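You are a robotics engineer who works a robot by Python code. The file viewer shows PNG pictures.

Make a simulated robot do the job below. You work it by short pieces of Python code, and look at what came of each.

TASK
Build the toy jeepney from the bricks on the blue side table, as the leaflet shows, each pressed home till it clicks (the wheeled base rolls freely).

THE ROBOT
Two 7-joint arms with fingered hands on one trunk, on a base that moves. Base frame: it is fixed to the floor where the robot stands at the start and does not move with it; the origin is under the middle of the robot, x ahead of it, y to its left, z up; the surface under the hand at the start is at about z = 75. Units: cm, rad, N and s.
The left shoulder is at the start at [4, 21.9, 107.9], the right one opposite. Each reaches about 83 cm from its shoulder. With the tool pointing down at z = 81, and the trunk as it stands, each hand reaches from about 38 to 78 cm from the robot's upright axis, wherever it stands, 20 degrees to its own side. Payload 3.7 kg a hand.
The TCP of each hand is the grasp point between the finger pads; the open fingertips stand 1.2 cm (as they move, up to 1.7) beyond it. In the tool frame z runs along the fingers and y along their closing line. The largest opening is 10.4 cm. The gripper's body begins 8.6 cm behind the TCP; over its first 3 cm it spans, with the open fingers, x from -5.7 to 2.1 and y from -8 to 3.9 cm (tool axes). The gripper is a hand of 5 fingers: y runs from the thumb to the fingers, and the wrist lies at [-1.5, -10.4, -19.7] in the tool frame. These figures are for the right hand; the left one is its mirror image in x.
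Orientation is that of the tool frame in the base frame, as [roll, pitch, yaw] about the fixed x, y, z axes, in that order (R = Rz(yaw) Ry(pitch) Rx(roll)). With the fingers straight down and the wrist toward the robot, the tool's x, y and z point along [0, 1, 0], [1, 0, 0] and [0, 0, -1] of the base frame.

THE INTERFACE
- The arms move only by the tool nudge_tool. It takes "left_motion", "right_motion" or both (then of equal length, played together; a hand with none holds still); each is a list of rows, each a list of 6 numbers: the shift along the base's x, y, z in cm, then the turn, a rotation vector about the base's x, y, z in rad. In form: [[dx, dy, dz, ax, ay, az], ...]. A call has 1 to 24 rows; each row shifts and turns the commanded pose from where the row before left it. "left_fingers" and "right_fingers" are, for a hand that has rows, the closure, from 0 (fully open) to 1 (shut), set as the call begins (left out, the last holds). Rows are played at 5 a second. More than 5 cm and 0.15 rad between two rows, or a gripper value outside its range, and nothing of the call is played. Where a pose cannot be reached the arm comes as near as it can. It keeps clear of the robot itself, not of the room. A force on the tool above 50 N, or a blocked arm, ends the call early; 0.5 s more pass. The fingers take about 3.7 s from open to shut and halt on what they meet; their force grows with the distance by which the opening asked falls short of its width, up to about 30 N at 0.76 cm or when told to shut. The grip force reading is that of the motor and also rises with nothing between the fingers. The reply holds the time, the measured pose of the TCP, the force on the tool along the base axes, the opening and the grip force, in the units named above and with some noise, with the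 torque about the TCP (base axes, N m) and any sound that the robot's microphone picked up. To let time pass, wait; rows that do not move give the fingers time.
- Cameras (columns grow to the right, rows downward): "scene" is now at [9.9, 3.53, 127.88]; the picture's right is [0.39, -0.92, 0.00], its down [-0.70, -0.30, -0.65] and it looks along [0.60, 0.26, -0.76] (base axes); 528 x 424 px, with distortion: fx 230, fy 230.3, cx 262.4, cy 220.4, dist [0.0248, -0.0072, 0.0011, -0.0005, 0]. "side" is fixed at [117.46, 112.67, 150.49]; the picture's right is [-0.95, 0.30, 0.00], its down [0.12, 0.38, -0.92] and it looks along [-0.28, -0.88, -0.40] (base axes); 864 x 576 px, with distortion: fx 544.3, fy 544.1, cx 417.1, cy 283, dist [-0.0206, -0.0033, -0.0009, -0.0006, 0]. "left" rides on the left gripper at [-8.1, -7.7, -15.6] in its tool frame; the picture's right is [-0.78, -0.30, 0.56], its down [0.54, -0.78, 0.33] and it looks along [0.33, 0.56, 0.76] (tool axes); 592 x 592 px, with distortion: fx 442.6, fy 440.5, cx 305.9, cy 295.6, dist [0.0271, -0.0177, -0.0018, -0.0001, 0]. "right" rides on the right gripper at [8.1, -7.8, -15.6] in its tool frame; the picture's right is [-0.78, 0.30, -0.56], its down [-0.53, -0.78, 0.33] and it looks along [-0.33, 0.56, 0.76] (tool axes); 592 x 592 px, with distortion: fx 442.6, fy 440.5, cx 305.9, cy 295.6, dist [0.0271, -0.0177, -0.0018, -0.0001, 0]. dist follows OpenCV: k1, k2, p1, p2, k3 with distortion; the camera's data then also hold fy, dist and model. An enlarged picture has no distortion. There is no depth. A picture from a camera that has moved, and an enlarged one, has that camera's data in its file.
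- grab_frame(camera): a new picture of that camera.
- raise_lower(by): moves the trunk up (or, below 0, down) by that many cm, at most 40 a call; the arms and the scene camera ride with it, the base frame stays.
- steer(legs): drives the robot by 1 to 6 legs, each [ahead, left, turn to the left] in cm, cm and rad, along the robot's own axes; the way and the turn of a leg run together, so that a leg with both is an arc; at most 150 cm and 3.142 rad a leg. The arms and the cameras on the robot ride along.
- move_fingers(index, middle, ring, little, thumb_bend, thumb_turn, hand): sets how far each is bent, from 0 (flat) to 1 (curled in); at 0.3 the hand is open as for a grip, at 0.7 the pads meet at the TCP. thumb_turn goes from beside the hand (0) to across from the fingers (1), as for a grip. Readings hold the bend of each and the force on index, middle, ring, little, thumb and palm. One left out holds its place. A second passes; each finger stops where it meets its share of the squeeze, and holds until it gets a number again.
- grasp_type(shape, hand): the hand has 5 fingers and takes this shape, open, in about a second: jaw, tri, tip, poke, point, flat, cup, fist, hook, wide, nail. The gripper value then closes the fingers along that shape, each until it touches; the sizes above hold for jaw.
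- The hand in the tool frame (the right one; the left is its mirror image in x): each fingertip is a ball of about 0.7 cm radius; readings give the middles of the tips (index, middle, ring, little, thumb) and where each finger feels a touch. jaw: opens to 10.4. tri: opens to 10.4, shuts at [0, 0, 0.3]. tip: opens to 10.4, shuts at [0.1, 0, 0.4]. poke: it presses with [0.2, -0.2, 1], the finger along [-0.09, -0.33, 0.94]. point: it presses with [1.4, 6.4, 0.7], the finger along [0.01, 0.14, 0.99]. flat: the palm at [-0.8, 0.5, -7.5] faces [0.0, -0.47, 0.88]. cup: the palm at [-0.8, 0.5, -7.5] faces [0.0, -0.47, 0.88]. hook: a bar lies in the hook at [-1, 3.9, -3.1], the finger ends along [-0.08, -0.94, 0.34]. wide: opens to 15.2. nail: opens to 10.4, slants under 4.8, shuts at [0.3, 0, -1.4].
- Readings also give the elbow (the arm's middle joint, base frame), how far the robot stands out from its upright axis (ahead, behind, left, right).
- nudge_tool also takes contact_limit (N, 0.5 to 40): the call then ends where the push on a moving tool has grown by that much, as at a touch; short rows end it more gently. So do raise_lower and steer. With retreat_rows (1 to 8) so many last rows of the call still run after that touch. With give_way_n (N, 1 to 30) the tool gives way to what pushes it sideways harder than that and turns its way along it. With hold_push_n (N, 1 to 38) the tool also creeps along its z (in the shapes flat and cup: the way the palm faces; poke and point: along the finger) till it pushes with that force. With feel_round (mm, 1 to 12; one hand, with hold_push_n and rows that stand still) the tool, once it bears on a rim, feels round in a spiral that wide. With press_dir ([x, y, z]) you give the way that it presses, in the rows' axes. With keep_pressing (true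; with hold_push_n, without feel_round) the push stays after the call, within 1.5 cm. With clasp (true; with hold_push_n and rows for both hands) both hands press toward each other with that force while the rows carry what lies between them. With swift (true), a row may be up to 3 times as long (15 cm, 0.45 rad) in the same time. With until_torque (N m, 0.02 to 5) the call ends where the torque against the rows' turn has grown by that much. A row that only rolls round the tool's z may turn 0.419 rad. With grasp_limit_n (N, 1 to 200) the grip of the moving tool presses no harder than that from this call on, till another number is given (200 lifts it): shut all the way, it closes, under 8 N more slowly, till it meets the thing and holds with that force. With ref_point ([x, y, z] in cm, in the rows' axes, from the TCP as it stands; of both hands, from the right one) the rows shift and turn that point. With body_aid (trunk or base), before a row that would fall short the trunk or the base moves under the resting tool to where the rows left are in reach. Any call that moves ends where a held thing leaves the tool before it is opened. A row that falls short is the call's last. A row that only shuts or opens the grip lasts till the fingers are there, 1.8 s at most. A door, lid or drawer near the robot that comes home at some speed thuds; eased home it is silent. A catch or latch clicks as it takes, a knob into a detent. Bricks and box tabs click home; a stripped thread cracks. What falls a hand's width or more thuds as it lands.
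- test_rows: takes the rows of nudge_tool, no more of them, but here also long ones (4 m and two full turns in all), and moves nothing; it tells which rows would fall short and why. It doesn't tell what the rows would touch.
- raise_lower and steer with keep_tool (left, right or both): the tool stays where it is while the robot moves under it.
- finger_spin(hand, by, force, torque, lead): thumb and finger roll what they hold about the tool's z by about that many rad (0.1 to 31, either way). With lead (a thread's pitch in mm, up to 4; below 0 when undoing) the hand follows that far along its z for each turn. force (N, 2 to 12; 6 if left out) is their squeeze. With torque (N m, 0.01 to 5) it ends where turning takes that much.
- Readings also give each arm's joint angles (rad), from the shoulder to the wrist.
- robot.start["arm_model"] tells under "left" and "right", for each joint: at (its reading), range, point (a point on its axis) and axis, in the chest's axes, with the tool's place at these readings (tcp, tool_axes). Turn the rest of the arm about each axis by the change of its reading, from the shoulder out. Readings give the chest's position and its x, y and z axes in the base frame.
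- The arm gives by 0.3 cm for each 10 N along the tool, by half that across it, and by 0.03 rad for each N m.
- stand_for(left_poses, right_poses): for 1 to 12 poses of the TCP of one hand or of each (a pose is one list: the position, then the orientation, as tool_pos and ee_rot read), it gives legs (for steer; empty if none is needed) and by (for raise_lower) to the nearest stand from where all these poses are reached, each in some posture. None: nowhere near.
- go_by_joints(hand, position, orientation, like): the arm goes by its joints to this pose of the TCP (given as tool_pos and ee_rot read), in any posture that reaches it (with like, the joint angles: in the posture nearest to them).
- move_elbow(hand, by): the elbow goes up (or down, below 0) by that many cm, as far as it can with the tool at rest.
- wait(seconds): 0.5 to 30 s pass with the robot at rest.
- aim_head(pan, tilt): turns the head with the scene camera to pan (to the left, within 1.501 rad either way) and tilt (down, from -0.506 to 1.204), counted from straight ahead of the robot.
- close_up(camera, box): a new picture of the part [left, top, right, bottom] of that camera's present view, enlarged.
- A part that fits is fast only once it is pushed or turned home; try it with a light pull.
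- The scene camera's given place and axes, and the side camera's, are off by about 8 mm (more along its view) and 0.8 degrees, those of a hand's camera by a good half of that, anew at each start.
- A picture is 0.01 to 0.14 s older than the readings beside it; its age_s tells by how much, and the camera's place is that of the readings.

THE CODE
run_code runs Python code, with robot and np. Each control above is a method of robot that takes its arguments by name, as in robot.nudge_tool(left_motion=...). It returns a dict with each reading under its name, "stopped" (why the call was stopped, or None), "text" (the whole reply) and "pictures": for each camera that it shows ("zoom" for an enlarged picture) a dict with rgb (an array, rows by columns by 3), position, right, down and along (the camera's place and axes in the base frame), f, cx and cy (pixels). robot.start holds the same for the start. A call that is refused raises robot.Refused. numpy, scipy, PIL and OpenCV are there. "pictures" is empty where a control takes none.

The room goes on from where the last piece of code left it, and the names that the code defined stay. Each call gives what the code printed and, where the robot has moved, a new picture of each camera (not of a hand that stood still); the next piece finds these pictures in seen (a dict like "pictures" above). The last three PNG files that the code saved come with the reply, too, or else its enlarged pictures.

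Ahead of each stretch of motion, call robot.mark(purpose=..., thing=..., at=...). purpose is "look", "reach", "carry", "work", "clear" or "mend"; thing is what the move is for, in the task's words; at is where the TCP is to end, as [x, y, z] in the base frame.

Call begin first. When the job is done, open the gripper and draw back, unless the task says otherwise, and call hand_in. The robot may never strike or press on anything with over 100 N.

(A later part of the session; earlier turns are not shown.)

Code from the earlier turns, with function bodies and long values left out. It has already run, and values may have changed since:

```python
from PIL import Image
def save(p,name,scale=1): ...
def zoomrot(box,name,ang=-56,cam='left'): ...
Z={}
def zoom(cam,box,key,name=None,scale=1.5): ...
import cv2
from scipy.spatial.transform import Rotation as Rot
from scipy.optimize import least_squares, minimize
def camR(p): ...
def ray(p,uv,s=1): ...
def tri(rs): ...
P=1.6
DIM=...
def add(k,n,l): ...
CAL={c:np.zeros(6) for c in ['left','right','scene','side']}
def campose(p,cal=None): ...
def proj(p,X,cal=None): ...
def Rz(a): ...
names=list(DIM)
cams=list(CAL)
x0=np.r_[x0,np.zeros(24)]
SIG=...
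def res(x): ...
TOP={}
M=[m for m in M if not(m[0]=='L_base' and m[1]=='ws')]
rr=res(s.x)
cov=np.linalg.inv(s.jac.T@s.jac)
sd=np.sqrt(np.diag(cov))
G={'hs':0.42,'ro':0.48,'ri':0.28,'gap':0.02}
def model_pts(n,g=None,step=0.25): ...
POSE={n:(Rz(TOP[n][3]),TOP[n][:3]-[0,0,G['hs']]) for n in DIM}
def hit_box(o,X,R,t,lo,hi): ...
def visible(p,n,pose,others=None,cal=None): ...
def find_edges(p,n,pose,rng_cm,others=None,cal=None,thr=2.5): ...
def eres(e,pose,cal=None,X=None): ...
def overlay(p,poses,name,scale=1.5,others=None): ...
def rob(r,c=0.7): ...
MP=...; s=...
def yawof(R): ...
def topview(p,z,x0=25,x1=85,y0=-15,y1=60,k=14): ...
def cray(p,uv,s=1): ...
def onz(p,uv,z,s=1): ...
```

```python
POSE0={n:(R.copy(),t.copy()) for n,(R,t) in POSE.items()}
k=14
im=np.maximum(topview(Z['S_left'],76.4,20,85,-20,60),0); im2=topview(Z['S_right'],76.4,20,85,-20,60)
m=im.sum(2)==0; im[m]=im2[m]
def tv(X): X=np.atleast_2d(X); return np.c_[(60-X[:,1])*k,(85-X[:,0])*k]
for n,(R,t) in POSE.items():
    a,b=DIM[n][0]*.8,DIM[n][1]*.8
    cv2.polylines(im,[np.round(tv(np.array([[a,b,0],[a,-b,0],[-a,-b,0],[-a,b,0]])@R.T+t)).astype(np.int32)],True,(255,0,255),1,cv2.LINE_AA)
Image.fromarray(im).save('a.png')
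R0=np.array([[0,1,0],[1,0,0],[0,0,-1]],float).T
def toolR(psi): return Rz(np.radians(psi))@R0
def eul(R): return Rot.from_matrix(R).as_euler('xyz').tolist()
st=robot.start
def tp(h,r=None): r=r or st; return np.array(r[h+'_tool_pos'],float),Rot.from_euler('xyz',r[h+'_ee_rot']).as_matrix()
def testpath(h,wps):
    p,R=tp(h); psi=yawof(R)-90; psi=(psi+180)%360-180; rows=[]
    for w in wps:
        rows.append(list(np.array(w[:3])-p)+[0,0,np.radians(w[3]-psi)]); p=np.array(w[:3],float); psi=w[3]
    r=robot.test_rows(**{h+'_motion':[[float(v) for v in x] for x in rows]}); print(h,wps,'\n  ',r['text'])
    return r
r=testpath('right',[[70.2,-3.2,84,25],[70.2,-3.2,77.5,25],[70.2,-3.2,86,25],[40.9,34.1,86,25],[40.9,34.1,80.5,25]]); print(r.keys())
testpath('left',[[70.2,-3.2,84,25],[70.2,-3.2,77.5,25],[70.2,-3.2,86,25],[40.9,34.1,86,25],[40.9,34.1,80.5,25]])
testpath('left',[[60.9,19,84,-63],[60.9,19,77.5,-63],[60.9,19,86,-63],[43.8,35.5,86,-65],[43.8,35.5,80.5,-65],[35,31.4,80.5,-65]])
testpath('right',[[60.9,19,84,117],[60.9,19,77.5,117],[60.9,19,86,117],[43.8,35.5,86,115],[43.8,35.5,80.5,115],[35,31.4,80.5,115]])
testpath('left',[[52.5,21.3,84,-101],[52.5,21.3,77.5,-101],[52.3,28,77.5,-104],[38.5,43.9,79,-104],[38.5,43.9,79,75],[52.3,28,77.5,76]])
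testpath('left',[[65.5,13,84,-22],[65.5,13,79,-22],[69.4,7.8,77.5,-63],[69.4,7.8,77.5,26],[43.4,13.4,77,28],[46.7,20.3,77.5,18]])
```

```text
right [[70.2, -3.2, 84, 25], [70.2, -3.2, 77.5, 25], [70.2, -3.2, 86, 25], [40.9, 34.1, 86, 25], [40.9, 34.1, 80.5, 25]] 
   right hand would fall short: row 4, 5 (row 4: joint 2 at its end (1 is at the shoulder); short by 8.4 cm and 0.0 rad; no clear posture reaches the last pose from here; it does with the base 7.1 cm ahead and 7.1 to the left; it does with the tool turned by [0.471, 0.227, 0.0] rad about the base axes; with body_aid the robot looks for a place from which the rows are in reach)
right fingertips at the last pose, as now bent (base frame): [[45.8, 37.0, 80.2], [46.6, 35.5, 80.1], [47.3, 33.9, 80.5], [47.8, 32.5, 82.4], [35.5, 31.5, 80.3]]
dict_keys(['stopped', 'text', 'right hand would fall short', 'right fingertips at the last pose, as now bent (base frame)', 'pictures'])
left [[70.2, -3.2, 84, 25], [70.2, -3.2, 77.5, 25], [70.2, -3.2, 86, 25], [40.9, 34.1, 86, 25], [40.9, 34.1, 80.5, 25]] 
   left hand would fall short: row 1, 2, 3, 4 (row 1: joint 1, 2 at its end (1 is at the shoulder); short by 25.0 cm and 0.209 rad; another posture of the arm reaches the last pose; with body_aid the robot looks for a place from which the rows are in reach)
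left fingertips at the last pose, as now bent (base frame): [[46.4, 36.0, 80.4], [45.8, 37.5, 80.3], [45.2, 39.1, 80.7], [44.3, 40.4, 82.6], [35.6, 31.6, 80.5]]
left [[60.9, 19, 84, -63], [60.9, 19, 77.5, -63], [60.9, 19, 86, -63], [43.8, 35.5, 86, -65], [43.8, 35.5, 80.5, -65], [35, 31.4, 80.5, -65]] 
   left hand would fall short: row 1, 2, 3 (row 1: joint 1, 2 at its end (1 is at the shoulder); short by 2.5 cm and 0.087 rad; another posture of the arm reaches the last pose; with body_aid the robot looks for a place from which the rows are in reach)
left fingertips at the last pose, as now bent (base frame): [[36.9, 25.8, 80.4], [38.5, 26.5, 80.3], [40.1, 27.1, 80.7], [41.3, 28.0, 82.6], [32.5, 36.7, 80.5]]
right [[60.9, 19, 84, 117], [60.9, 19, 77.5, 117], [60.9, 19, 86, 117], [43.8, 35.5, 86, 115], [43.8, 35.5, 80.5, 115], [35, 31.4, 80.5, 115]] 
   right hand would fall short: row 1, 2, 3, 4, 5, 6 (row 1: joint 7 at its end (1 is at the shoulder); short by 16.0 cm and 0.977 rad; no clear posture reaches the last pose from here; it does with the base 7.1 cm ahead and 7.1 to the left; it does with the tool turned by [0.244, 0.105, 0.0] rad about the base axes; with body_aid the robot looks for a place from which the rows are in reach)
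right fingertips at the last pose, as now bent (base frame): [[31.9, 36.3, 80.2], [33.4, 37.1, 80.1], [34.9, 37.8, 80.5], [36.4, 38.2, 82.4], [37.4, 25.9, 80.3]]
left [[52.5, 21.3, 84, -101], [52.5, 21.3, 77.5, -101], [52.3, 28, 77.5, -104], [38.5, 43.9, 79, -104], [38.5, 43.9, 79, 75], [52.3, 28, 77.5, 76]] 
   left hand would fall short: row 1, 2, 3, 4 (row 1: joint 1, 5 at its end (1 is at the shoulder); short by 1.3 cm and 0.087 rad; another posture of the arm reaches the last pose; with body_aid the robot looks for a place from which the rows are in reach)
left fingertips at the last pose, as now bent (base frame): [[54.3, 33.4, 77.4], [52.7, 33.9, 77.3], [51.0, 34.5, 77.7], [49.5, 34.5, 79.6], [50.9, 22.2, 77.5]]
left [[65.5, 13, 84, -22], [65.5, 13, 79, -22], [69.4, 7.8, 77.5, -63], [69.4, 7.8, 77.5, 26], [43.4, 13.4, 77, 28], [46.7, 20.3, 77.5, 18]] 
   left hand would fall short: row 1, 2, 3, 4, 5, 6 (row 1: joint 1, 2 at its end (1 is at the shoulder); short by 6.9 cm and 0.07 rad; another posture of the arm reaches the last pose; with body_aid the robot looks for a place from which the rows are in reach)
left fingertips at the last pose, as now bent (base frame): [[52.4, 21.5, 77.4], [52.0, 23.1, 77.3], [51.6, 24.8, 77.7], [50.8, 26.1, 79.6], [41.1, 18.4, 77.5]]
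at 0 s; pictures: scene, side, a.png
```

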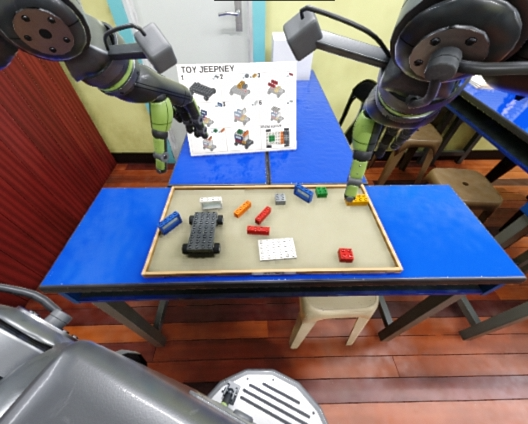

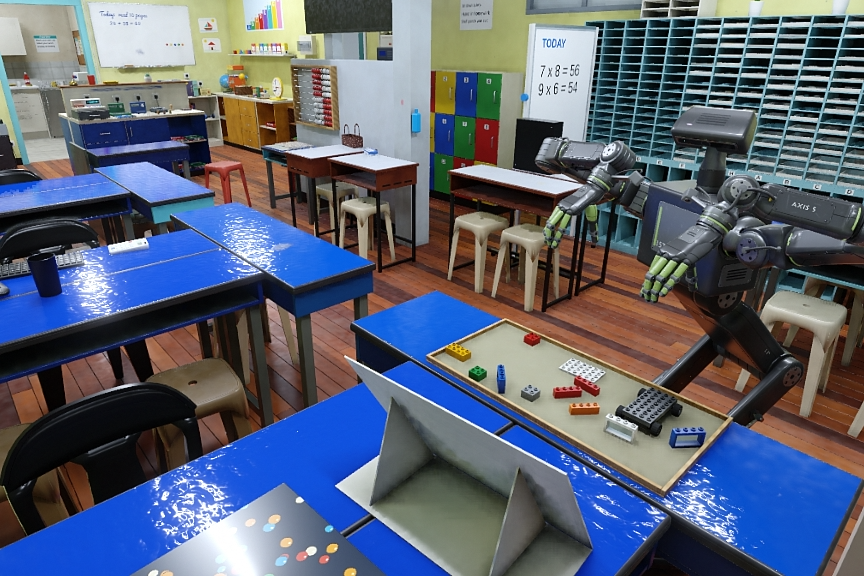

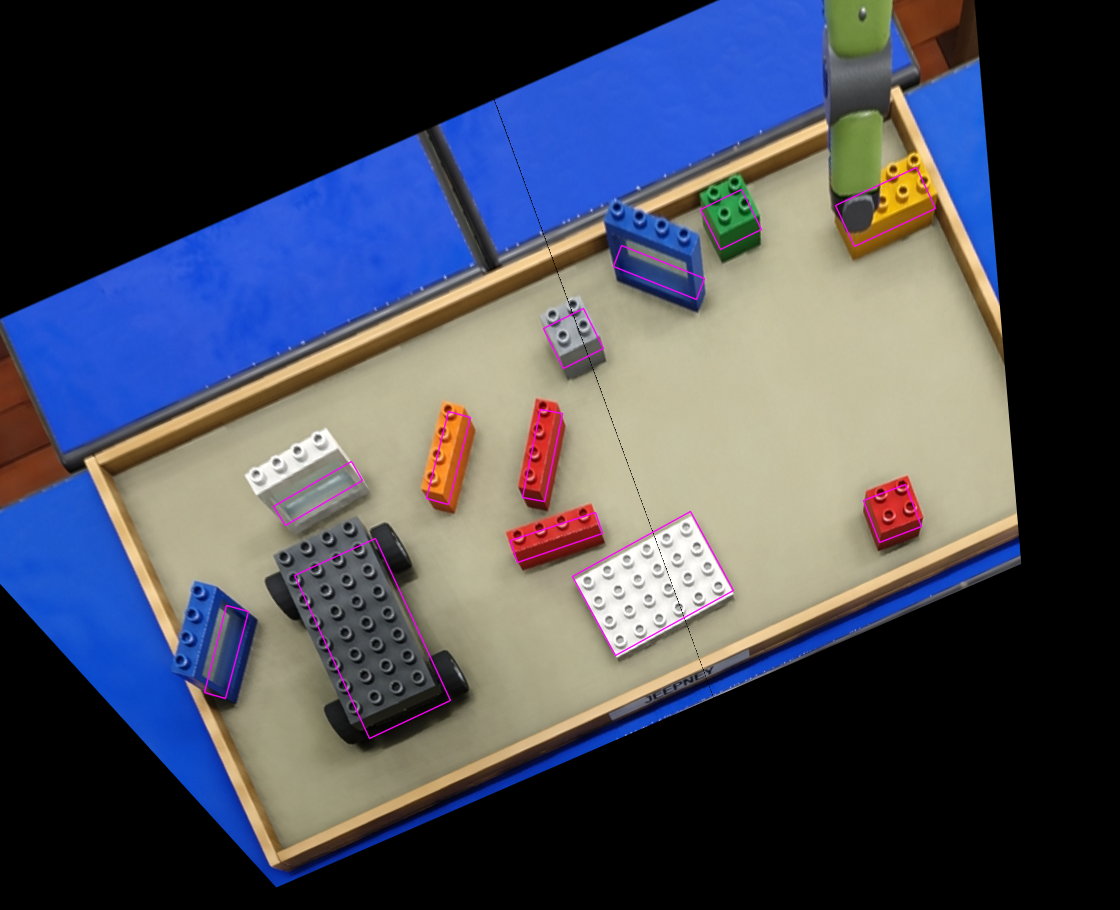

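```python
AM=robot.start['arm_model']
def rodr(a,t):
    K=np.array([[0,-a[2],a[1]],[a[2],0,-a[0]],[-a[1],a[0],0]]); return np.eye(3)+np.sin(t)*K+(1-np.cos(t))*K@K
ARM={h:dict(at=np.array(m['at']),lim=np.array(m['range']),pt=np.array(m['point']),ax=np.array(m['axis'])/np.linalg.norm(m['axis'],axis=1)[:,None],tcp=np.array(m['tcp']),R=Rot.from_matrix(np.array(m['tool_axes']).T).as_matrix()) for h,m in AM.items()}
def fk(h,q):
    A=ARM[h];R=np.eye(3);t=np.zeros(3);ps=[];axs=[]
    for i in range(7):
        ps.append(R@A['pt'][i]+t);axs.append(R@A['ax'][i]);Ri=rodr(A['ax'][i],q[i]-A['at'][i]);t=t+R@(A['pt'][i]-Ri@A['pt'][i]);R=R@Ri
    p=R@A['tcp']+t;ps=np.array(ps);axs=np.array(axs)
    return p,R@A['R'],np.r_[np.cross(axs,p-ps).T,axs.T*30],ps
def rv(R): return Rot.from_matrix(R).as_rotvec()
def ik(h,p,R,q,it=40,k0=0.15):
    A=ARM[h];q=q.copy();lo,hi=A['lim'].T
    for i in range(it):
        pp,RR,J,_=fk(h,q);e=np.r_[p-pp,rv(R@RR.T)*30];n=np.linalg.norm(e)
        if n>8:e*=8/n
        Ji=J.T@np.linalg.inv(J@J.T+np.eye(6)*1.0)
        g=np.exp(-(q-lo)/.3)-np.exp(-(hi-q)/.3)
        q=np.clip(q+Ji@e+(np.eye(7)-Ji@J)@g*(k0 if i<it-4 else 0),lo,hi)
    pp,RR,J,ps=fk(h,q);return q,np.linalg.norm(np.r_[p-pp,rv(R@RR.T)*30]),np.minimum(q-lo,hi-q),ps
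p0=dict(robot.start['pictures']['scene']);p0['cam']='scene'
U=np.array([np.cos(.42),np.sin(.42),0]);V=np.array([-U[1],U[0],0])
for nm,uv,z in [('robot base front',(262,369),25),('robot base l',(207,398),25),('robot base r',(325,420),25),('table edge l',(41,285),75),('table edge r',(526,277),75),('stool leg',(294,348),0),('stool leg',(348,344),0),('table leg',(160,345),0),('table leg',(382,338),0)]:
    X=onz(p0,uv,z);print(nm,X,X@U,X@V)
Rb,tb=POSE['base']
def bp(a,b,z): return tb+Rb@np.array([a,b,z])
def W(n,dz=0): return POSE[n][1]+[0,0,dz]
tasks={'yellow':[(W('yellow'),25),(bp(1.6,0,2),25),(bp(-1.6,0,2),25)],
 'baseV':[(bp(4.8,0,2),-65),(bp(-4.8,0,2),-65),(bp(-3.2,2.4,6),-65),(bp(4.8,0,2),115),(bp(-4.8,0,2),115),(bp(-3.2,2.4,6),115)],
 'grey':[(W('grey'),-63),(W('grey'),27),(W('grey'),117)],'redB':[(W('redB'),-101),(W('redB'),79)],'redA':[(W('redA'),18)],
 'blueL':[(W('blueL'),-104),(W('blueL'),76)],'blueR':[(W('blueR'),-22)],'ws':[(W('ws'),30)],'roof':[(W('roof'),29)],'green':[(W('green'),26),(W('green'),-64),(W('green'),116)],'orange':[(W('orange'),76),(W('orange'),-104)]}
def table(x,y,hd,dz):
    c=np.array([x+.19,y+.11,107.82+dz]);Rc=Rz(np.radians(hd));print('stand',x,y,hd,dz)
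    for h in('left','right'):
        o=[]
        for n,l in tasks.items():
            s_=n+':'
            for p,psi in l:
                q,e,m,_=ik(h,Rc.T@(p-c),Rc.T@toolR(psi),ARM[h]['at'],60)
                s_+=f' {psi}:'+(f'{m.min():.2f}j{m.argmin()+1}' if e<.1 else 'X')
            o.append(s_)
        print(' ',h,' | '.join(o))
table(0,0,24,0);table(-3,7,24,0);table(0,0,24,6);table(0,0,35,0);table(0,0,0,0);table(0,0,10,0)
```

```text
robot base front [23.051  8.526 25.   ] 24.524558404336396 -1.6146203685148262
robot base l [ 7.397 22.946 25.   ] 16.110645419876995 17.93595642435961
robot base r [ 18.073 -16.807  25.   ] 9.648660754451207 -22.715987449650736
table edge l [11.536 61.864 75.   ] 35.75870539069483 51.783633112098066
table edge r [ 61.102 -46.958  75.   ] 36.64391654062601 -67.79132145613153
stool leg [40.521 -1.437  0.   ] 36.41387478285168 -17.83469121236379
stool leg [ 52.975 -25.789   0.   ] 37.855179010163795 -45.1488058537301
table leg [15.363 60.236  0.   ] 38.58989172032172 48.73626723166774
table leg [ 62.666 -41.29    0.   ] 40.38268939064316 -63.25440350655025
stand 0 0 24 0
  left yellow: 25:X 25:X 25:X | baseV: -65:X -65:X -65:0.01j1 115:X 115:X 115:X | grey: -63:X 27:X 117:X | redB: -101:X 79:X | redA: 18:X | blueL: -104:X 76:X | blueR: -22:X | ws: 30:X | roof: 29:X | green: 26:X -64:X 116:X | orange: 76:X -104:X
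  right yellow: 25:0.54j7 25:0.24j2 25:0.26j2 | baseV: -65:X -65:X -65:X 115:X 115:X 115:X | grey: -63:X 27:0.68j5 117:X | redB: -101:X 79:X | redA: 18:0.56j5 | blueL: -104:X 76:0.07j2 | blueR: -22:0.62j2 | ws: 30:0.16j2 | roof: 29:0.38j5 | green: 26:0.67j7 -64:X 116:X | orange: 76:X -104:X
stand -3 7 24 0
  left yellow: 25:X 25:X 25:X | baseV: -65:X -65:X -65:X 115:X 115:X 115:X | grey: -63:X 27:X 117:X | redB: -101:X 79:X | redA: 18:X | blueL: -104:X 76:X | blueR: -22:X | ws: 30:X | roof: 29:X | green: 26:X -64:X 116:X | orange: 76:X -104:X
  right yellow: 25:0.24j7 25:0.48j2 25:0.49j2 | baseV: -65:X -65:0.03j2 -65:X 115:X 115:X 115:X | grey: -63:0.28j2 27:0.69j5 117:X | redB: -101:X 79:X | redA: 18:0.49j5 | blueL: -104:X 76:0.30j7 | blueR: -22:0.69j6 | ws: 30:0.43j2 | roof: 29:0.33j5 | green: 26:0.46j7 -64:X 116:X | orange: 76:X -104:X
stand 0 0 24 6
  left yellow: 25:X 25:X 25:X | baseV: -65:X -65:X -65:X 115:X 115:X 115:X | grey: -63:X 27:X 117:X | redB: -101:X 79:X | redA: 18:X | blueL: -104:X 76:X | blueR: -22:X | ws: 30:X | roof: 29:X | green: 26:X -64:X 116:X | orange: 76:X -104:X
  right yellow: 25:0.58j7 25:0.22j2 25:0.24j2 | baseV: -65:X -65:X -65:X 115:X 115:X 115:X | grey: -63:X 27:0.60j5 117:X | redB: -101:X 79:X | redA: 18:0.44j5 | blueL: -104:X 76:0.01j2 | blueR: -22:0.58j2 | ws: 30:0.11j2 | roof: 29:0.24j5 | green: 26:0.69j7 -64:X 116:X | orange: 76:X -104:X
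stand 0 0 35 0
  left yellow: 25:X 25:X 25:X | baseV: -65:X -65:X -65:X 115:X 115:X 115:X | grey: -63:X 27:X 117:X | redB: -101:X 79:X | redA: 18:X | blueL: -104:X 76:X | blueR: -22:X | ws: 30:X | roof: 29:X | green: 26:X -64:X 116:X | orange: 76:X -104:X
  right yellow: 25:0.64j7 25:0.48j2 25:0.47j2 | baseV: -65:X -65:0.01j2 -65:X 115:X 115:X 115:X | grey: -63:0.29j6 27:0.59j5 117:X | redB: -101:0.04j6 79:0.05j7 | redA: 18:0.53j5 | blueL: -104:X 76:0.37j2 | blueR: -22:0.58j6 | ws: 30:0.47j2 | roof: 29:0.32j5 | green: 26:0.72j5 -64:0.38j6 116:X | orange: 76:0.15j7 -104:X
stand 0 0 0 0
  left yellow: 25:X 25:0.24j4 25:0.12j4 | baseV: -65:0.20j1 -65:0.46j4 -65:0.52j4 115:0.03j2 115:X 115:0.00j7 | grey: -63:X 27:X 117:X | redB: -101:X 79:X | redA: 18:X | blueL: -104:0.34j6 76:0.32j1 | blueR: -22:X | ws: 30:0.19j1 | roof: 29:X | green: 26:X -64:X 116:X | orange: 76:X -104:X
  right yellow: 25:X 25:X 25:X | baseV: -65:X -65:X -65:X 115:X 115:X 115:X | grey: -63:X 27:X 117:X | redB: -101:X 79:X | redA: 18:0.17j2 | blueL: -104:X 76:X | blueR: -22:X | ws: 30:X | roof: 29:0.44j2 | green: 26:X -64:X 116:X | orange: 76:X -104:X
stand 0 0 10 0
  left yellow: 25:X 25:0.18j1 25:0.20j1 | baseV: -65:X -65:0.20j1 -65:0.31j1 115:X 115:X 115:X | grey: -63:X 27:X 117:X | redB: -101:X 79:X | redA: 18:X | blueL: -104:X 76:0.13j1 | blueR: -22:X | ws: 30:0.03j1 | roof: 29:X | green: 26:X -64:X 116:X | orange: 76:X -104:X
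  right yellow: 25:0.31j7 25:X 25:X | baseV: -65:X -65:X -65:X 115:X 115:X 115:X | grey: -63:X 27:0.35j2 117:X | redB: -101:X 79:X | redA: 18:0.37j2 | blueL: -104:X 76:X | blueR: -22:0.12j2 | ws: 30:X | roof: 29:0.44j5 | green: 26:0.35j7 -64:X 116:X | orange: 76:X -104:X
at 0 s; pictures: none, as the robot has not moved
```

```python
import time
def fkb(h,Q):
    A=ARM[h];N=len(Q);R=np.tile(np.eye(3),(N,1,1));t=np.zeros((N,3));ps=[];axs=[]
    for i in range(7):
        a=A['ax'][i];K=np.array([[0,-a[2],a[1]],[a[2],0,-a[0]],[-a[1],a[0],0]]);th=(Q[:,i]-A['at'][i])[:,None,None]
        ps.append(R@A['pt'][i]+t);axs.append(R@a);Ri=np.eye(3)+np.sin(th)*K+(1-np.cos(th))*(K@K)
        t=t+np.einsum('nij,nj->ni',R,A['pt'][i]-Ri@A['pt'][i]);R=R@Ri
    p=R@A['tcp']+t;ps=np.stack(ps,1);axs=np.stack(axs,1)
    return p,R@A['R'],np.concatenate([np.cross(axs,p[:,None]-ps),axs*30],2).transpose(0,2,1),ps
def ikb(h,Pp,Rr,Q,it=70):
    lo,hi=ARM[h]['lim'].T;Q=Q.copy()
    for i in range(it+1):
        p,R,J,ps=fkb(h,Q);e=np.c_[Pp-p,Rot.from_matrix(Rr@R.transpose(0,2,1)).as_rotvec()*30];n=np.linalg.norm(e,axis=1)
        if i==it: break
        e*=np.minimum(1,8/(n+1e-9))[:,None]
        Jt=J.transpose(0,2,1);Ji=Jt@np.linalg.inv(J@Jt+np.eye(6))
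        g=(np.exp(-(Q-lo)/.3)-np.exp(-(hi-Q)/.3))*(.25 if i<it-4 else 0)
        Q=np.clip(Q+np.einsum('nij,nj->ni',Ji,e)+np.einsum('nij,nj->ni',np.eye(7)-Ji@J,g),lo,hi)
    return Q,n,np.minimum(Q-lo,hi-Q),ps
def jobs(v):  # v: 115 or -65 for the sideways grips on the model
    a=v>0
    return [('yellow',W('yellow'),25),('bU',bp(1.6,0,2),25),('bU2',bp(2.4,0,10),25),('bV1',bp(4.8,0,2),v),('bV2',bp(-3.2,2.4,2),v),('bV3',bp(-3.2,-2.4,10),v),
     ('grey',W('grey'),117 if a else -63),('redB',W('redB'),79 if a else -101),('redA',W('redA'),18),('blueL',W('blueL'),76 if a else -104),('blueR',W('blueR'),-22),('ws',W('ws'),30),('roof',W('roof'),29),('green',W('green'),116 if a else -64),('orange',W('orange'),76 if a else -104)]
def evalst(h,seed,stands,J_):
    Pp=[];Rr=[]
    for x,y,hd,dz in stands:
        c=np.array([x+.19,y+.11,107.82+dz]);Rc=Rz(np.radians(hd))
        for n,p,psi in J_: Pp.append(Rc.T@(p-c));Rr.append(Rc.T@toolR(psi))
    Q,n,m,ps=ikb(h,np.array(Pp),np.array(Rr),np.tile(seed,(len(Pp),1)))
    return np.where(n<.1,m.min(1),-n/30).reshape(len(stands),-1),m.argmin(1).reshape(len(stands),-1)+1,Q.reshape(len(stands),-1,7)
stands=[(*(U*a+V*b)[:2],hd,dz) for a in(-6,0,5) for b in(0,8,16,24) for hd in(10,24,38,52,66) for dz in(-6,0,8)]
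qR=ARM['right']['at'];qR2=qR.copy();qR2[4]+=np.pi;qR2[5]*=-1;qR2[6]+=np.pi
t0=time.time()
for nm,seed in(('now',qR),('flip',qR2)):
  for v in(115,-65):
    J_=jobs(v);m,j,Q=evalst('right',seed,stands,J_)
    print(nm,v,[x[0] for x in J_],time.time()-t0)
    for i in np.argsort(-m.min(1))[:5]: print('  ',np.round(stands[i],1),' '.join(f'{a:.2f}j{b}' for a,b in zip(m[i],j[i])))
```

```text
now 115 ['yellow', 'bU', 'bU2', 'bV1', 'bV2', 'bV3', 'grey', 'redB', 'redA', 'blueL', 'blueR', 'ws', 'roof', 'green', 'orange'] 1.1223385334014893
   [ 4.6  2.  52.  -6. ] 0.55j4 0.51j6 0.50j6 -0.34j7 0.04j7 -0.04j7 -1.04j7 0.34j7 0.17j4 0.78j5 0.32j6 0.64j6 -0.18j4 -1.44j7 0.50j7
   [ 4.6  2.  52.   0. ] 0.60j4 0.52j6 0.51j6 -0.37j7 0.11j7 -0.03j7 -1.14j7 0.41j7 0.23j4 0.64j5 0.40j6 0.60j5 -0.04j4 -1.56j7 0.56j7
   [-5.5 -2.4 24.  -6. ] 0.26j7 0.20j2 0.18j2 -1.30j7 -0.95j7 -0.84j7 -1.42j7 -0.44j7 0.63j2 -0.57j2 0.38j2 -0.31j2 0.59j5 -1.57j7 -0.47j7
   [ 4.6  2.  66.  -6. ] 0.33j2 0.34j4 0.39j4 -0.23j7 0.18j7 0.06j7 -1.17j7 0.24j4 -0.03j4 0.59j4 0.22j6 0.53j6 -0.51j4 -1.60j7 0.36j4
   [ 0.  0. 24.  0.] 0.54j7 0.24j2 0.25j2 -1.23j7 -0.67j7 -0.59j7 -1.59j7 -0.16j7 0.56j5 0.07j2 0.62j2 0.17j2 0.38j5 -1.63j7 -0.10j7
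now -65 ['yellow', 'bU', 'bU2', 'bV1', 'bV2', 'bV3', 'grey', 'redB', 'redA', 'blueL', 'blueR', 'ws', 'roof', 'green', 'orange'] 2.1055543422698975
   [-2.  16.6 38.   0. ] 0.03j7 0.36j4 0.35j4 0.28j6 0.32j6 0.30j6 0.34j6 0.25j6 0.20j4 0.09j6 0.58j5 0.52j5 0.04j4 0.43j6 0.22j6
   [-8.7  4.9 66.   0. ] 0.05j7 0.47j4 0.46j4 0.22j6 0.24j6 0.16j6 0.30j6 0.19j6 0.30j4 -0.03j6 0.61j5 0.54j5 0.11j4 0.43j6 0.17j6
   [ 0.  0. 66.  0.] 0.56j2 0.48j6 0.44j6 0.21j6 0.25j6 0.20j6 0.25j6 0.23j6 0.19j4 -0.05j6 0.43j6 0.55j5 -0.07j4 0.28j6 0.20j6
   [-2.  16.6 38.  -6. ] 0.02j7 0.33j4 0.38j4 0.25j6 0.29j6 0.25j6 0.28j6 0.20j6 0.14j4 0.05j6 0.51j6 0.64j4 -0.07j4 0.34j6 0.16j6
   [-3.3  7.3 52.   0. ] 0.38j7 0.49j4 0.48j4 0.23j6 0.27j6 0.24j6 0.31j6 0.23j6 0.26j4 -0.09j4 0.54j6 0.55j5 0.05j4 0.38j6 0.18j6
flip 115 ['yellow', 'bU', 'bU2', 'bV1', 'bV2', 'bV3', 'grey', 'redB', 'redA', 'blueL', 'blueR', 'ws', 'roof', 'green', 'orange'] 3.0344080924987793
   [ 4.6  2.  38.   8. ] 0.86j4 0.50j6 0.51j6 0.75j2 0.75j2 0.71j4 0.94j6 0.80j4 0.46j6 0.46j2 0.50j6 0.58j2 0.31j4 0.71j4 0.97j4
   [ 0.  0. 52.  8.] 0.92j4 0.52j6 0.51j6 1.06j2 0.87j4 0.66j4 0.90j5 0.79j4 0.52j6 0.78j2 0.54j6 0.77j6 0.28j4 0.60j4 0.94j4
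   [ 0.  0. 38. -6.] 0.90j4 0.56j6 0.56j6 0.72j2 0.75j2 0.88j6 0.69j6 0.83j4 0.52j6 0.47j2 0.45j6 0.58j2 0.23j4 0.43j4 1.02j4
   [ 1.3  9.3 38.   8. ] 1.01j4 0.50j6 0.51j6 0.98j2 0.74j4 0.56j4 0.87j6 0.75j4 0.42j4 0.72j2 0.57j6 0.75j6 0.23j4 0.42j4 0.87j4
   [ 0.  0. 38.  0.] 0.95j4 0.56j6 0.56j6 0.71j2 0.75j2 0.88j4 0.75j6 0.89j4 0.52j6 0.46j2 0.50j6 0.57j2 0.30j4 0.20j4 1.00j2
flip -65 ['yellow', 'bU', 'bU2', 'bV1', 'bV2', 'bV3', 'grey', 'redB', 'redA', 'blueL', 'blueR', 'ws', 'roof', 'green', 'orange'] 3.8983471393585205
   [-12.   12.2  52.    0. ] 0.94j5 0.52j4 0.52j4 0.24j6 0.01j7 0.07j7 0.35j6 0.12j7 0.42j4 -0.04j4 0.71j6 0.86j6 0.26j4 0.52j6 0.14j6
   [-6.5 14.6 38.   0. ] 1.13j3 0.53j4 0.52j4 0.25j7 0.00j7 0.08j7 0.34j6 0.05j7 0.38j4 -0.06j6 0.63j6 0.80j6 0.20j4 0.45j6 0.12j7
   [-5.2 24.  24.   8. ] 0.64j4 0.54j4 0.46j4 0.24j7 -0.06j7 -0.01j7 0.45j6 0.15j7 0.52j4 0.01j2 0.84j6 0.92j4 0.42j4 0.47j4 0.22j6
   [-9.8 21.9 38.   8. ] 0.53j4 0.51j4 0.44j4 0.23j7 -0.06j7 -0.02j7 0.48j6 0.16j7 0.52j4 -0.06j7 0.90j6 0.90j4 0.43j4 0.45j4 0.21j7
   [-15.3  19.5  52.   -6. ] 0.54j4 0.40j4 0.45j4 0.19j6 0.06j7 0.11j6 0.31j6 0.12j6 0.40j4 -0.07j7 0.72j6 0.79j4 0.30j4 0.53j6 0.11j6
at 0 s; pictures: none, as the robot has not moved
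```

```python
pd=dict(robot.start['pictures']['side']);pd['cam']='side'
for nm,uv,z in [('stool1 leg',(805,416),0),('stool1 leg',(738,390),0),('stool2 leg',(858,434),0),('shelf foot',(620,255),0),('desk leg',(543,311),0),('desk leg',(603,280),0),('stool leg',(528,311),0)]:
    X=onz(pd,uv,z);print(nm,X,np.hypot(*X[:2]))
print(proj(pd,np.array([[0,0,0],[-39,0,50],[0,0,107]])))
stands=[(*(U*a+V*b)[:2],hd,dz) for a in(-6,-3,0) for b in(0,4) for hd in(38,43,48) for dz in(0,4,8)]
J_=jobs(115)+[('green26',W('green'),26)];m,j,Q=evalst('right',qR2,stands,J_)
print([x[0] for x in J_])
for i in range(len(stands)):
    if stands[i][3]==0 or i>=36 and i<45: print('  ',np.round(stands[i],1),' '.join(f'{a:.2f}j{b}' for a,b in zip(m[i],j[i])))
i=[k for k,s_ in enumerate(stands) if abs(s_[0])<.01 and s_[2]==43 and s_[3]==0][0]
_,_,_,ps=fkb('right',Q[i])
for a,q,p in zip(J_,Q[i],ps): print(a[0],q,'elbow',p[3],'wrist',p[5])
zoom('side',[600,200,864,460],'tmp','a.png',1)
```

```text
stool1 leg [-106.059  -26.697    0.   ] 109.36770508481864
stool1 leg [-93.813 -51.336   0.   ] 106.94034080834854
stool2 leg [-116.259  -10.756    0.   ] 116.75557434146965
shelf foot [-154.571 -225.575    0.   ] 273.45237704070183
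desk leg [ -46.926 -154.369    0.   ] 161.34376995510956
desk leg [-111.787 -185.975    0.   ] 216.98643452946533
stool leg [ -38.018 -157.076    0.   ] 161.61159405602837
[[641.015 514.549]
 [763.741 375.488]
 [707.152 221.144]]
['yellow', 'bU', 'bU2', 'bV1', 'bV2', 'bV3', 'grey', 'redB', 'redA', 'blueL', 'blueR', 'ws', 'roof', 'green', 'orange', 'green26']
   [-5.5 -2.4 38.   0. ] 1.13j3 0.55j2 0.55j2 0.53j2 0.67j2 0.83j2 -0.07j4 1.09j2 0.62j6 0.36j2 0.59j6 0.45j2 0.50j4 -0.57j6 0.87j2 1.07j4
   [-5.5 -2.4 43.   0. ] 1.12j3 0.62j6 0.60j6 0.71j2 0.81j2 0.92j6 -0.00j4 1.08j4 0.60j6 0.52j2 0.57j6 0.62j2 0.42j4 -0.63j4 1.02j2 1.12j3
   [-5.5 -2.4 48.   0. ] 1.10j3 0.60j6 0.57j6 0.88j2 0.95j2 0.94j6 0.54j4 0.99j4 0.58j6 0.67j2 0.54j6 0.77j2 0.35j4 -0.26j6 1.12j3 1.11j3
   [-7.1  1.2 38.   0. ] 1.14j3 0.64j6 0.62j6 0.67j2 0.80j2 0.90j6 -0.25j4 1.14j3 0.64j6 0.51j2 0.61j6 0.60j2 0.45j4 -0.26j4 0.98j2 1.05j4
   [-7.1  1.2 43.   0. ] 1.12j3 0.62j6 0.60j6 0.84j2 0.93j2 0.91j6 -0.00j4 1.06j4 0.62j6 0.66j2 0.59j6 0.75j2 0.38j4 -2.88j4 1.13j2 1.13j3
   [-7.1  1.2 48.   0. ] 1.10j3 0.60j6 0.57j6 0.95j6 0.99j4 0.87j4 0.53j4 0.97j4 0.57j4 0.80j2 0.57j6 0.81j6 0.31j4 -0.46j6 1.12j4 1.12j3
   [-2.7 -1.2 38.   0. ] 1.10j4 0.56j2 0.57j2 0.64j2 0.72j2 0.87j2 0.46j4 1.03j4 0.57j6 0.42j2 0.54j6 0.52j2 0.39j4 -0.78j4 0.94j2 1.10j6
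   [-2.7 -1.2 43.   0. ] 1.03j4 0.58j6 0.57j6 0.79j2 0.85j2 0.91j4 0.70j4 0.94j4 0.55j6 0.56j2 0.52j6 0.67j2 0.32j4 -0.14j4 1.09j2 1.11j3
   [-2.7 -1.2 48.   0. ] 0.96j4 0.56j6 0.55j6 0.94j2 0.96j4 0.82j4 0.76j6 0.85j4 0.52j6 0.70j2 0.50j6 0.75j6 0.26j4 0.22j4 1.02j4 1.04j4
   [-4.4  2.4 38.   0. ] 1.12j3 0.60j6 0.59j6 0.76j2 0.84j2 0.92j4 0.47j4 1.00j4 0.59j6 0.56j2 0.56j6 0.66j2 0.34j4 -0.15j4 1.05j2 1.12j3
   [-4.4  2.4 43.   0. ] 1.09j4 0.58j6 0.57j6 0.91j2 0.96j4 0.83j4 0.68j6 0.91j4 0.54j4 0.70j2 0.54j6 0.78j6 0.28j4 -0.67j4 1.06j4 1.11j3
   [-4.4  2.4 48.   0. ] 1.03j4 0.55j6 0.54j6 1.00j6 0.86j4 0.74j4 0.72j6 0.83j4 0.47j4 0.83j2 0.53j6 0.76j6 0.21j4 -0.04j4 0.97j4 1.07j4
   [ 0.  0. 38.  0.] 0.95j4 0.56j6 0.56j6 0.71j2 0.75j2 0.88j4 0.75j6 0.89j4 0.52j6 0.46j2 0.50j6 0.57j2 0.30j4 0.20j4 1.00j2 1.05j4
   [ 0.  0. 38.  4.] 1.01j4 0.56j2 0.57j6 0.69j2 0.73j2 0.88j4 0.74j4 0.94j4 0.54j6 0.44j2 0.54j6 0.55j2 0.36j4 -0.03j4 0.97j2 1.09j3
   [ 0.  0. 38.  8.] 1.08j4 0.55j2 0.57j2 0.66j2 0.72j2 0.89j2 0.60j4 1.01j4 0.57j6 0.41j2 0.58j6 0.52j2 0.45j4 -0.13j4 0.94j2 1.09j3
   [ 0.  0. 43.  0.] 0.89j4 0.54j6 0.55j6 0.85j2 0.87j2 0.79j4 0.79j6 0.80j4 0.50j6 0.59j2 0.48j6 0.70j2 0.23j4 0.56j4 0.97j4 0.97j4
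   [ 0.  0. 43.  4.] 0.94j4 0.55j6 0.55j6 0.83j2 0.86j2 0.79j4 0.83j6 0.85j4 0.51j6 0.57j2 0.52j6 0.68j2 0.30j4 0.41j4 1.03j4 1.02j4
   [ 0.  0. 43.  8.] 1.01j4 0.56j6 0.55j6 0.81j2 0.84j2 0.82j4 0.79j4 0.93j4 0.55j6 0.55j2 0.56j6 0.66j2 0.39j4 -0.01j4 1.07j3 1.09j3
   [ 0.  0. 48.  0.] 0.83j4 0.52j6 0.52j6 0.99j2 0.84j4 0.70j4 0.83j6 0.72j4 0.44j4 0.72j2 0.46j6 0.70j6 0.16j4 0.61j6 0.88j4 0.89j4
   [ 0.  0. 48.  4.] 0.88j4 0.53j6 0.53j6 0.97j2 0.88j4 0.70j4 0.88j6 0.77j4 0.49j6 0.70j2 0.50j6 0.74j6 0.24j4 0.62j4 0.93j4 0.95j4
   [ 0.  0. 48.  8.] 0.96j4 0.54j6 0.53j6 0.95j2 0.94j4 0.73j4 0.91j6 0.85j4 0.53j6 0.68j2 0.55j6 0.79j6 0.33j4 0.46j4 1.01j4 1.02j4
   [-1.6  3.7 38.   0. ] 1.02j4 0.56j6 0.57j6 0.83j2 0.87j2 0.79j4 0.72j6 0.85j4 0.51j4 0.59j2 0.52j6 0.70j2 0.24j4 -0.03j4 1.01j4 1.07j4
   [-1.6  3.7 43.   0. ] 0.95j4 0.54j6 0.55j6 0.97j2 0.83j4 0.70j4 0.76j6 0.77j4 0.44j4 0.72j2 0.50j6 0.73j6 0.18j4 0.39j4 0.92j4 0.99j4
   [-1.6  3.7 48.   0. ] 0.90j4 0.51j6 0.52j6 1.04j4 0.74j4 0.62j4 0.80j6 0.70j4 0.36j4 0.85j2 0.48j6 0.70j6 0.12j4 0.54j6 0.83j4 0.92j4
yellow [ 1.18   1.4   -1.468  1.627  1.022 -0.779  0.797] elbow [ 10.766 -53.009  -2.614] wrist [ 38.583 -48.391 -10.78 ]
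bU [ 1.548  0.271 -1.786  1.637  0.889 -1.466  1.794] elbow [ 34.966 -28.708  -1.087] wrist [42.565 -1.087 -7.498]
bU2 [ 1.768  0.275 -1.807  1.641  1.103 -1.461  1.741] elbow [ 34.439 -28.831   5.688] wrist [43.325 -1.337  0.502]
bV1 [ 1.326  0.45  -1.405  1.273  1.662 -0.99  -0.547] elbow [ 32.532 -34.089  -6.781] wrist [ 54.198 -14.294  -7.502]
bV2 [ 1.335  0.471 -1.482  1.578  1.48  -0.918 -0.198] elbow [ 32.307 -34.711  -6.592] wrist [47.347 -9.517 -7.501]
bV3 [ 1.474  0.625 -1.426  1.727  1.621 -1.035 -0.189] elbow [ 30.677 -39.053  -2.29 ] wrist [ 45.849 -14.077   0.499]
grey [ 1.21   0.754 -1.244  1.005  1.909 -1.216 -1.207] elbow [ 26.981 -42.407  -8.007] wrist [ 55.867 -37.974 -10.784]
redB [ 1.238  0.939 -1.468  1.715  1.226 -0.801  0.21 ] elbow [ 23.187 -46.512  -6.425] wrist [ 45.155 -27.533 -10.781]
redA [ 1.432  0.703 -1.778  2.     0.714 -1.512  1.862] elbow [ 29.072 -41.088  -3.916] wrist [ 37.658 -13.867 -10.778]
blueL [ 1.346  0.188 -1.519  1.279  0.989 -0.97   0.638] elbow [ 34.666 -26.063  -6.883] wrist [49.905 -1.049 -8.859]
blueR [ 1.511  0.782 -1.769  1.472  0.93  -1.53   1.922] elbow [ 27.725 -43.045  -1.8  ] wrist [ 50.812 -26.343  -8.859]
ws [ 1.411  0.3   -1.615  1.316  0.806 -1.281  1.391] elbow [ 34.392 -29.542  -4.953] wrist [51.106 -5.727 -8.86 ]
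roof [ 1.238  0.945 -1.684  2.284  0.521 -1.482  1.708] elbow [ 22.92  -46.619  -6.804] wrist [ 30.131 -18.651 -12.06 ]
green [ 1.235  0.793 -1.177  0.591  1.965 -1.445 -1.587] elbow [ 26.419 -43.377  -7.032] wrist [ 54.234 -51.98  -10.785]
orange [ 1.271  0.733 -1.474  1.543  1.161 -0.838  0.317] elbow [ 27.754 -41.829  -7.143] wrist [ 49.187 -22.101 -10.781]
green26 [ 1.242  1.13  -1.468  1.547  0.914 -0.928  0.942] elbow [ 18.491 -49.915  -4.766] wrist [ 45.433 -39.926 -10.78 ]
at 0 s; pictures: a.png
```

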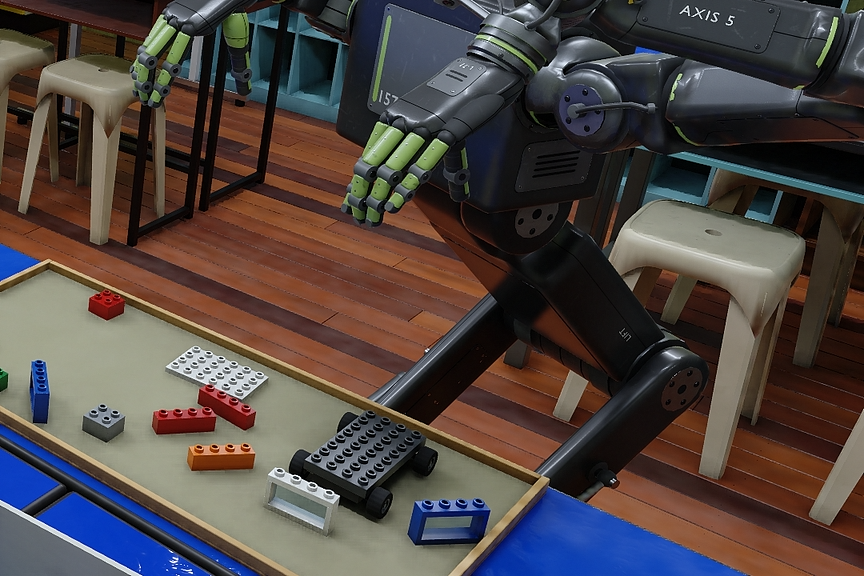

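```python
def L(x): return [round(float(v),4) for v in x]
def show(r,h='right'):
    global st; st=r
    p,R=tp(h,r)
    print('t',r['clock'],'stop',r['stopped'],'pos',p,'psi %.2f'%((yawof(R)-90+180)%360-180),'z',R[:,2],'F',r[h+'_contact_force'],'M',r[h+'_moment'],'gap',r[h+'_finger_gap'],'grip',r[h+'_grip_force'],r[h+'_finger forces'])
    known=set(robot.start)
    for k_ in r:
        if k_ not in known and not k_.startswith('left'): print('   ',k_,':',r[k_])
robot.mark(purpose='reach',thing='yellow brick',at=L(Rz(.70)@tp('right')[0]))
r=robot.steer(legs=[[0,0,0.70]]); show(r)
r=robot.aim_head(pan=-0.17,tilt=0.90); show(r); print(r['text'])
```

```text
t 5.1 stop stopped in leg 1: the robot was blocked (the scanner: something stands in an arm's way); the commanded pose is now the measured one pos [ 40.19  13.9  106.15] psi 16.51 z [ 0.    -0.002 -1.   ] F [-0.3, -0.4, 0.1] M [-0.01, 0.02, -0.01] gap 10.36 grip 0.0 [0.1, 0.1, 0.0, 0.1, 0.0, 0.0]
    stops so far : 1
    stopped in leg 1 : the robot was blocked (the scanner: something stands in an arm's way); the commanded pose is now the measured one
t 6.5 stop None pos [ 40.2   13.9  106.15] psi 16.51 z [ 0.    -0.002 -1.   ] F [-0.4, 0.1, 0.3] M [-0.02, 0.04, 0.02] gap 10.36 grip 0.0 [0.1, 0.1, 0.0, 0.0, 0.0, 0.0]
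    stops so far : 1
clock: 6.5
left_tool_pos: [27.97, 40.47, 104.8]
left_ee_rot: [-3.139, 0.002, 1.862]
left_contact_force: [0.4, -0.3, 0.6]
left_moment: [-0.01, 0.02, 0.0]
left_finger_gap: 10.38
left_grip_force: 0.0
left_shape: jaw
left_bend: [0.3, 0.3, 0.3, 0.3, 0.3, 0.97]
left_finger forces: [0.0, 0.1, 0.0, 0.1, 0.0, 0.1]
left_fingertips: [[-0.64, 5.81, 0.28], [1.18, 5.92, 0.38], [2.78, 6.01, 0.03], [4.38, 5.69, -1.88], [-0.03, -5.92, 0.2]]
left_joint angles: [-0.054, 1.908, 0.534, 2.217, 1.667, -1.265, 0.829]
left_elbow: [-8.75, 51.22, 119.02]
right_tool_pos: [40.2, 13.9, 106.15]
right_ee_rot: [-3.141, 0.002, 1.859]
right_contact_force: [-0.4, 0.1, 0.3]
right_moment: [-0.02, 0.04, 0.02]
right_finger_gap: 10.36
right_grip_force: 0.0
right_shape: jaw
right_bend: [0.3, 0.3, 0.3, 0.3, 0.3, 0.97]
right_finger forces: [0.1, 0.1, 0.0, 0.0, 0.0, 0.0]
right_fingertips: [[0.66, 5.84, 0.29], [-1.05, 5.86, 0.31], [-2.78, 5.85, 0.0], [-4.31, 5.67, -1.9], [0.0, -5.88, 0.2]]
right_joint angles: [2.011, 0.279, -1.428, 1.847, -1.738, 1.705, -1.6]
right_elbow: [38.54, -18.44, 121.38]
trunk travel left (down, up): [-31.7, 15.5]
robot x, y, heading: [-0.07, 0.29, 0.293]
stands out: [50.2, 39.1, 59.3, 34.3]
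chest position: [0.14, 0.13, 107.82]
chest axes: [[0.9587, 0.2844, -0.0009], [-0.2844, 0.9587, -0.0016], [0.0004, 0.0018, 1.0]]
head pan, tilt: [-0.168, 0.901]
stops so far: 1
at 6 s; pictures: scene, right, left, side
```

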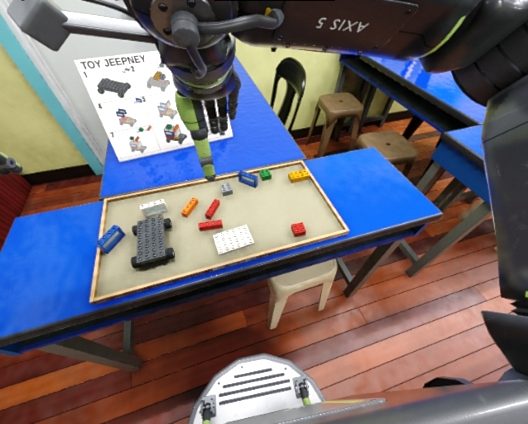

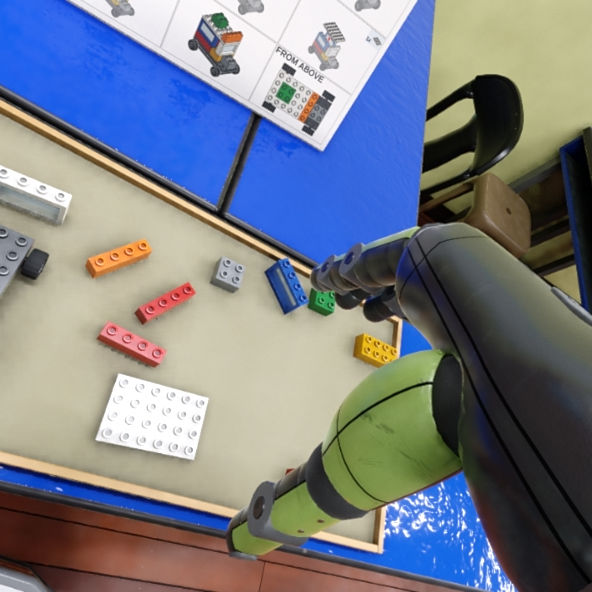

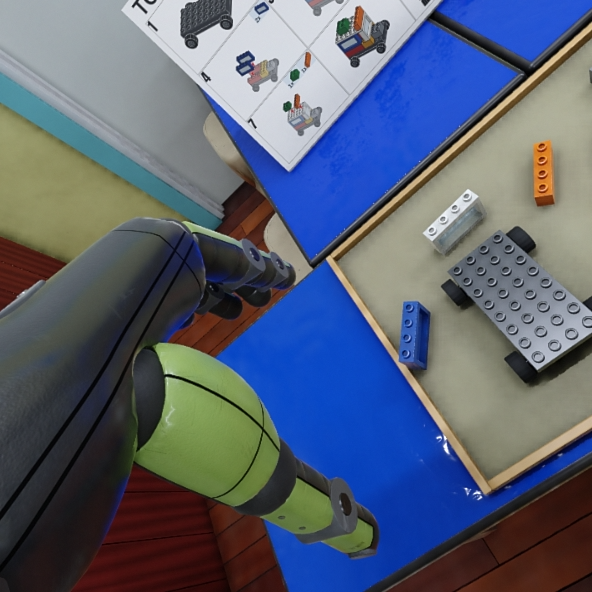

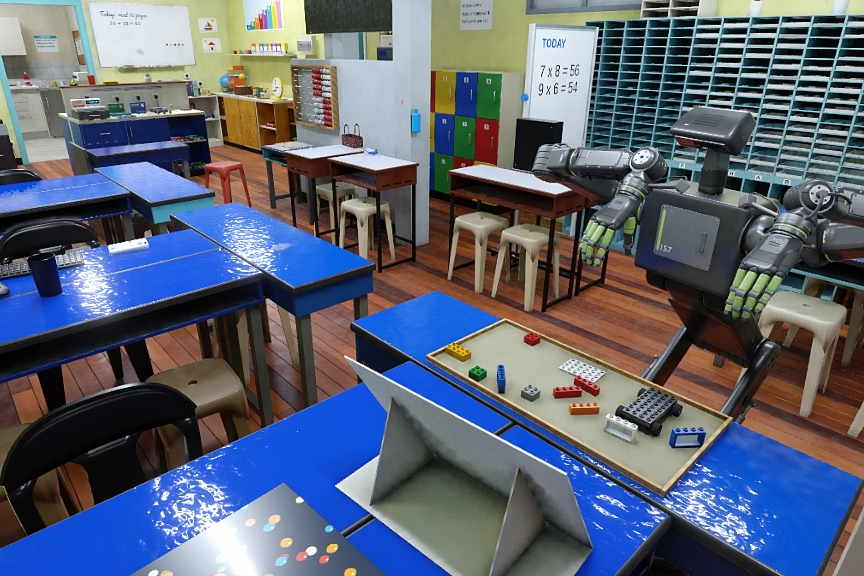

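```python
S1={k:dict(v,cam=k) for k,v in seen.items()}
Image.fromarray(p0['rgb'].astype(np.uint8)).crop((0,0,264,424)).resize((792,1272),Image.LANCZOS).save('a.png')
for uv in[(116,163),(60,240),(30,290),(100,185)]: print(uv,onz(p0,uv,0))
zoom('side',[664,100,864,330],'tmp','b.png',1)
zoomrot([215,0,345,150],'c.png',-42)
```

```text
(116, 163) [119.85 195.47   0.  ]
(60, 240) [ 39.861 163.52    0.   ]
(30, 290) [  8.72  147.186   0.   ]
(100, 185) [ 91.664 184.212  -0.   ]
at 6 s; pictures: a.png, b.png, c.png
```

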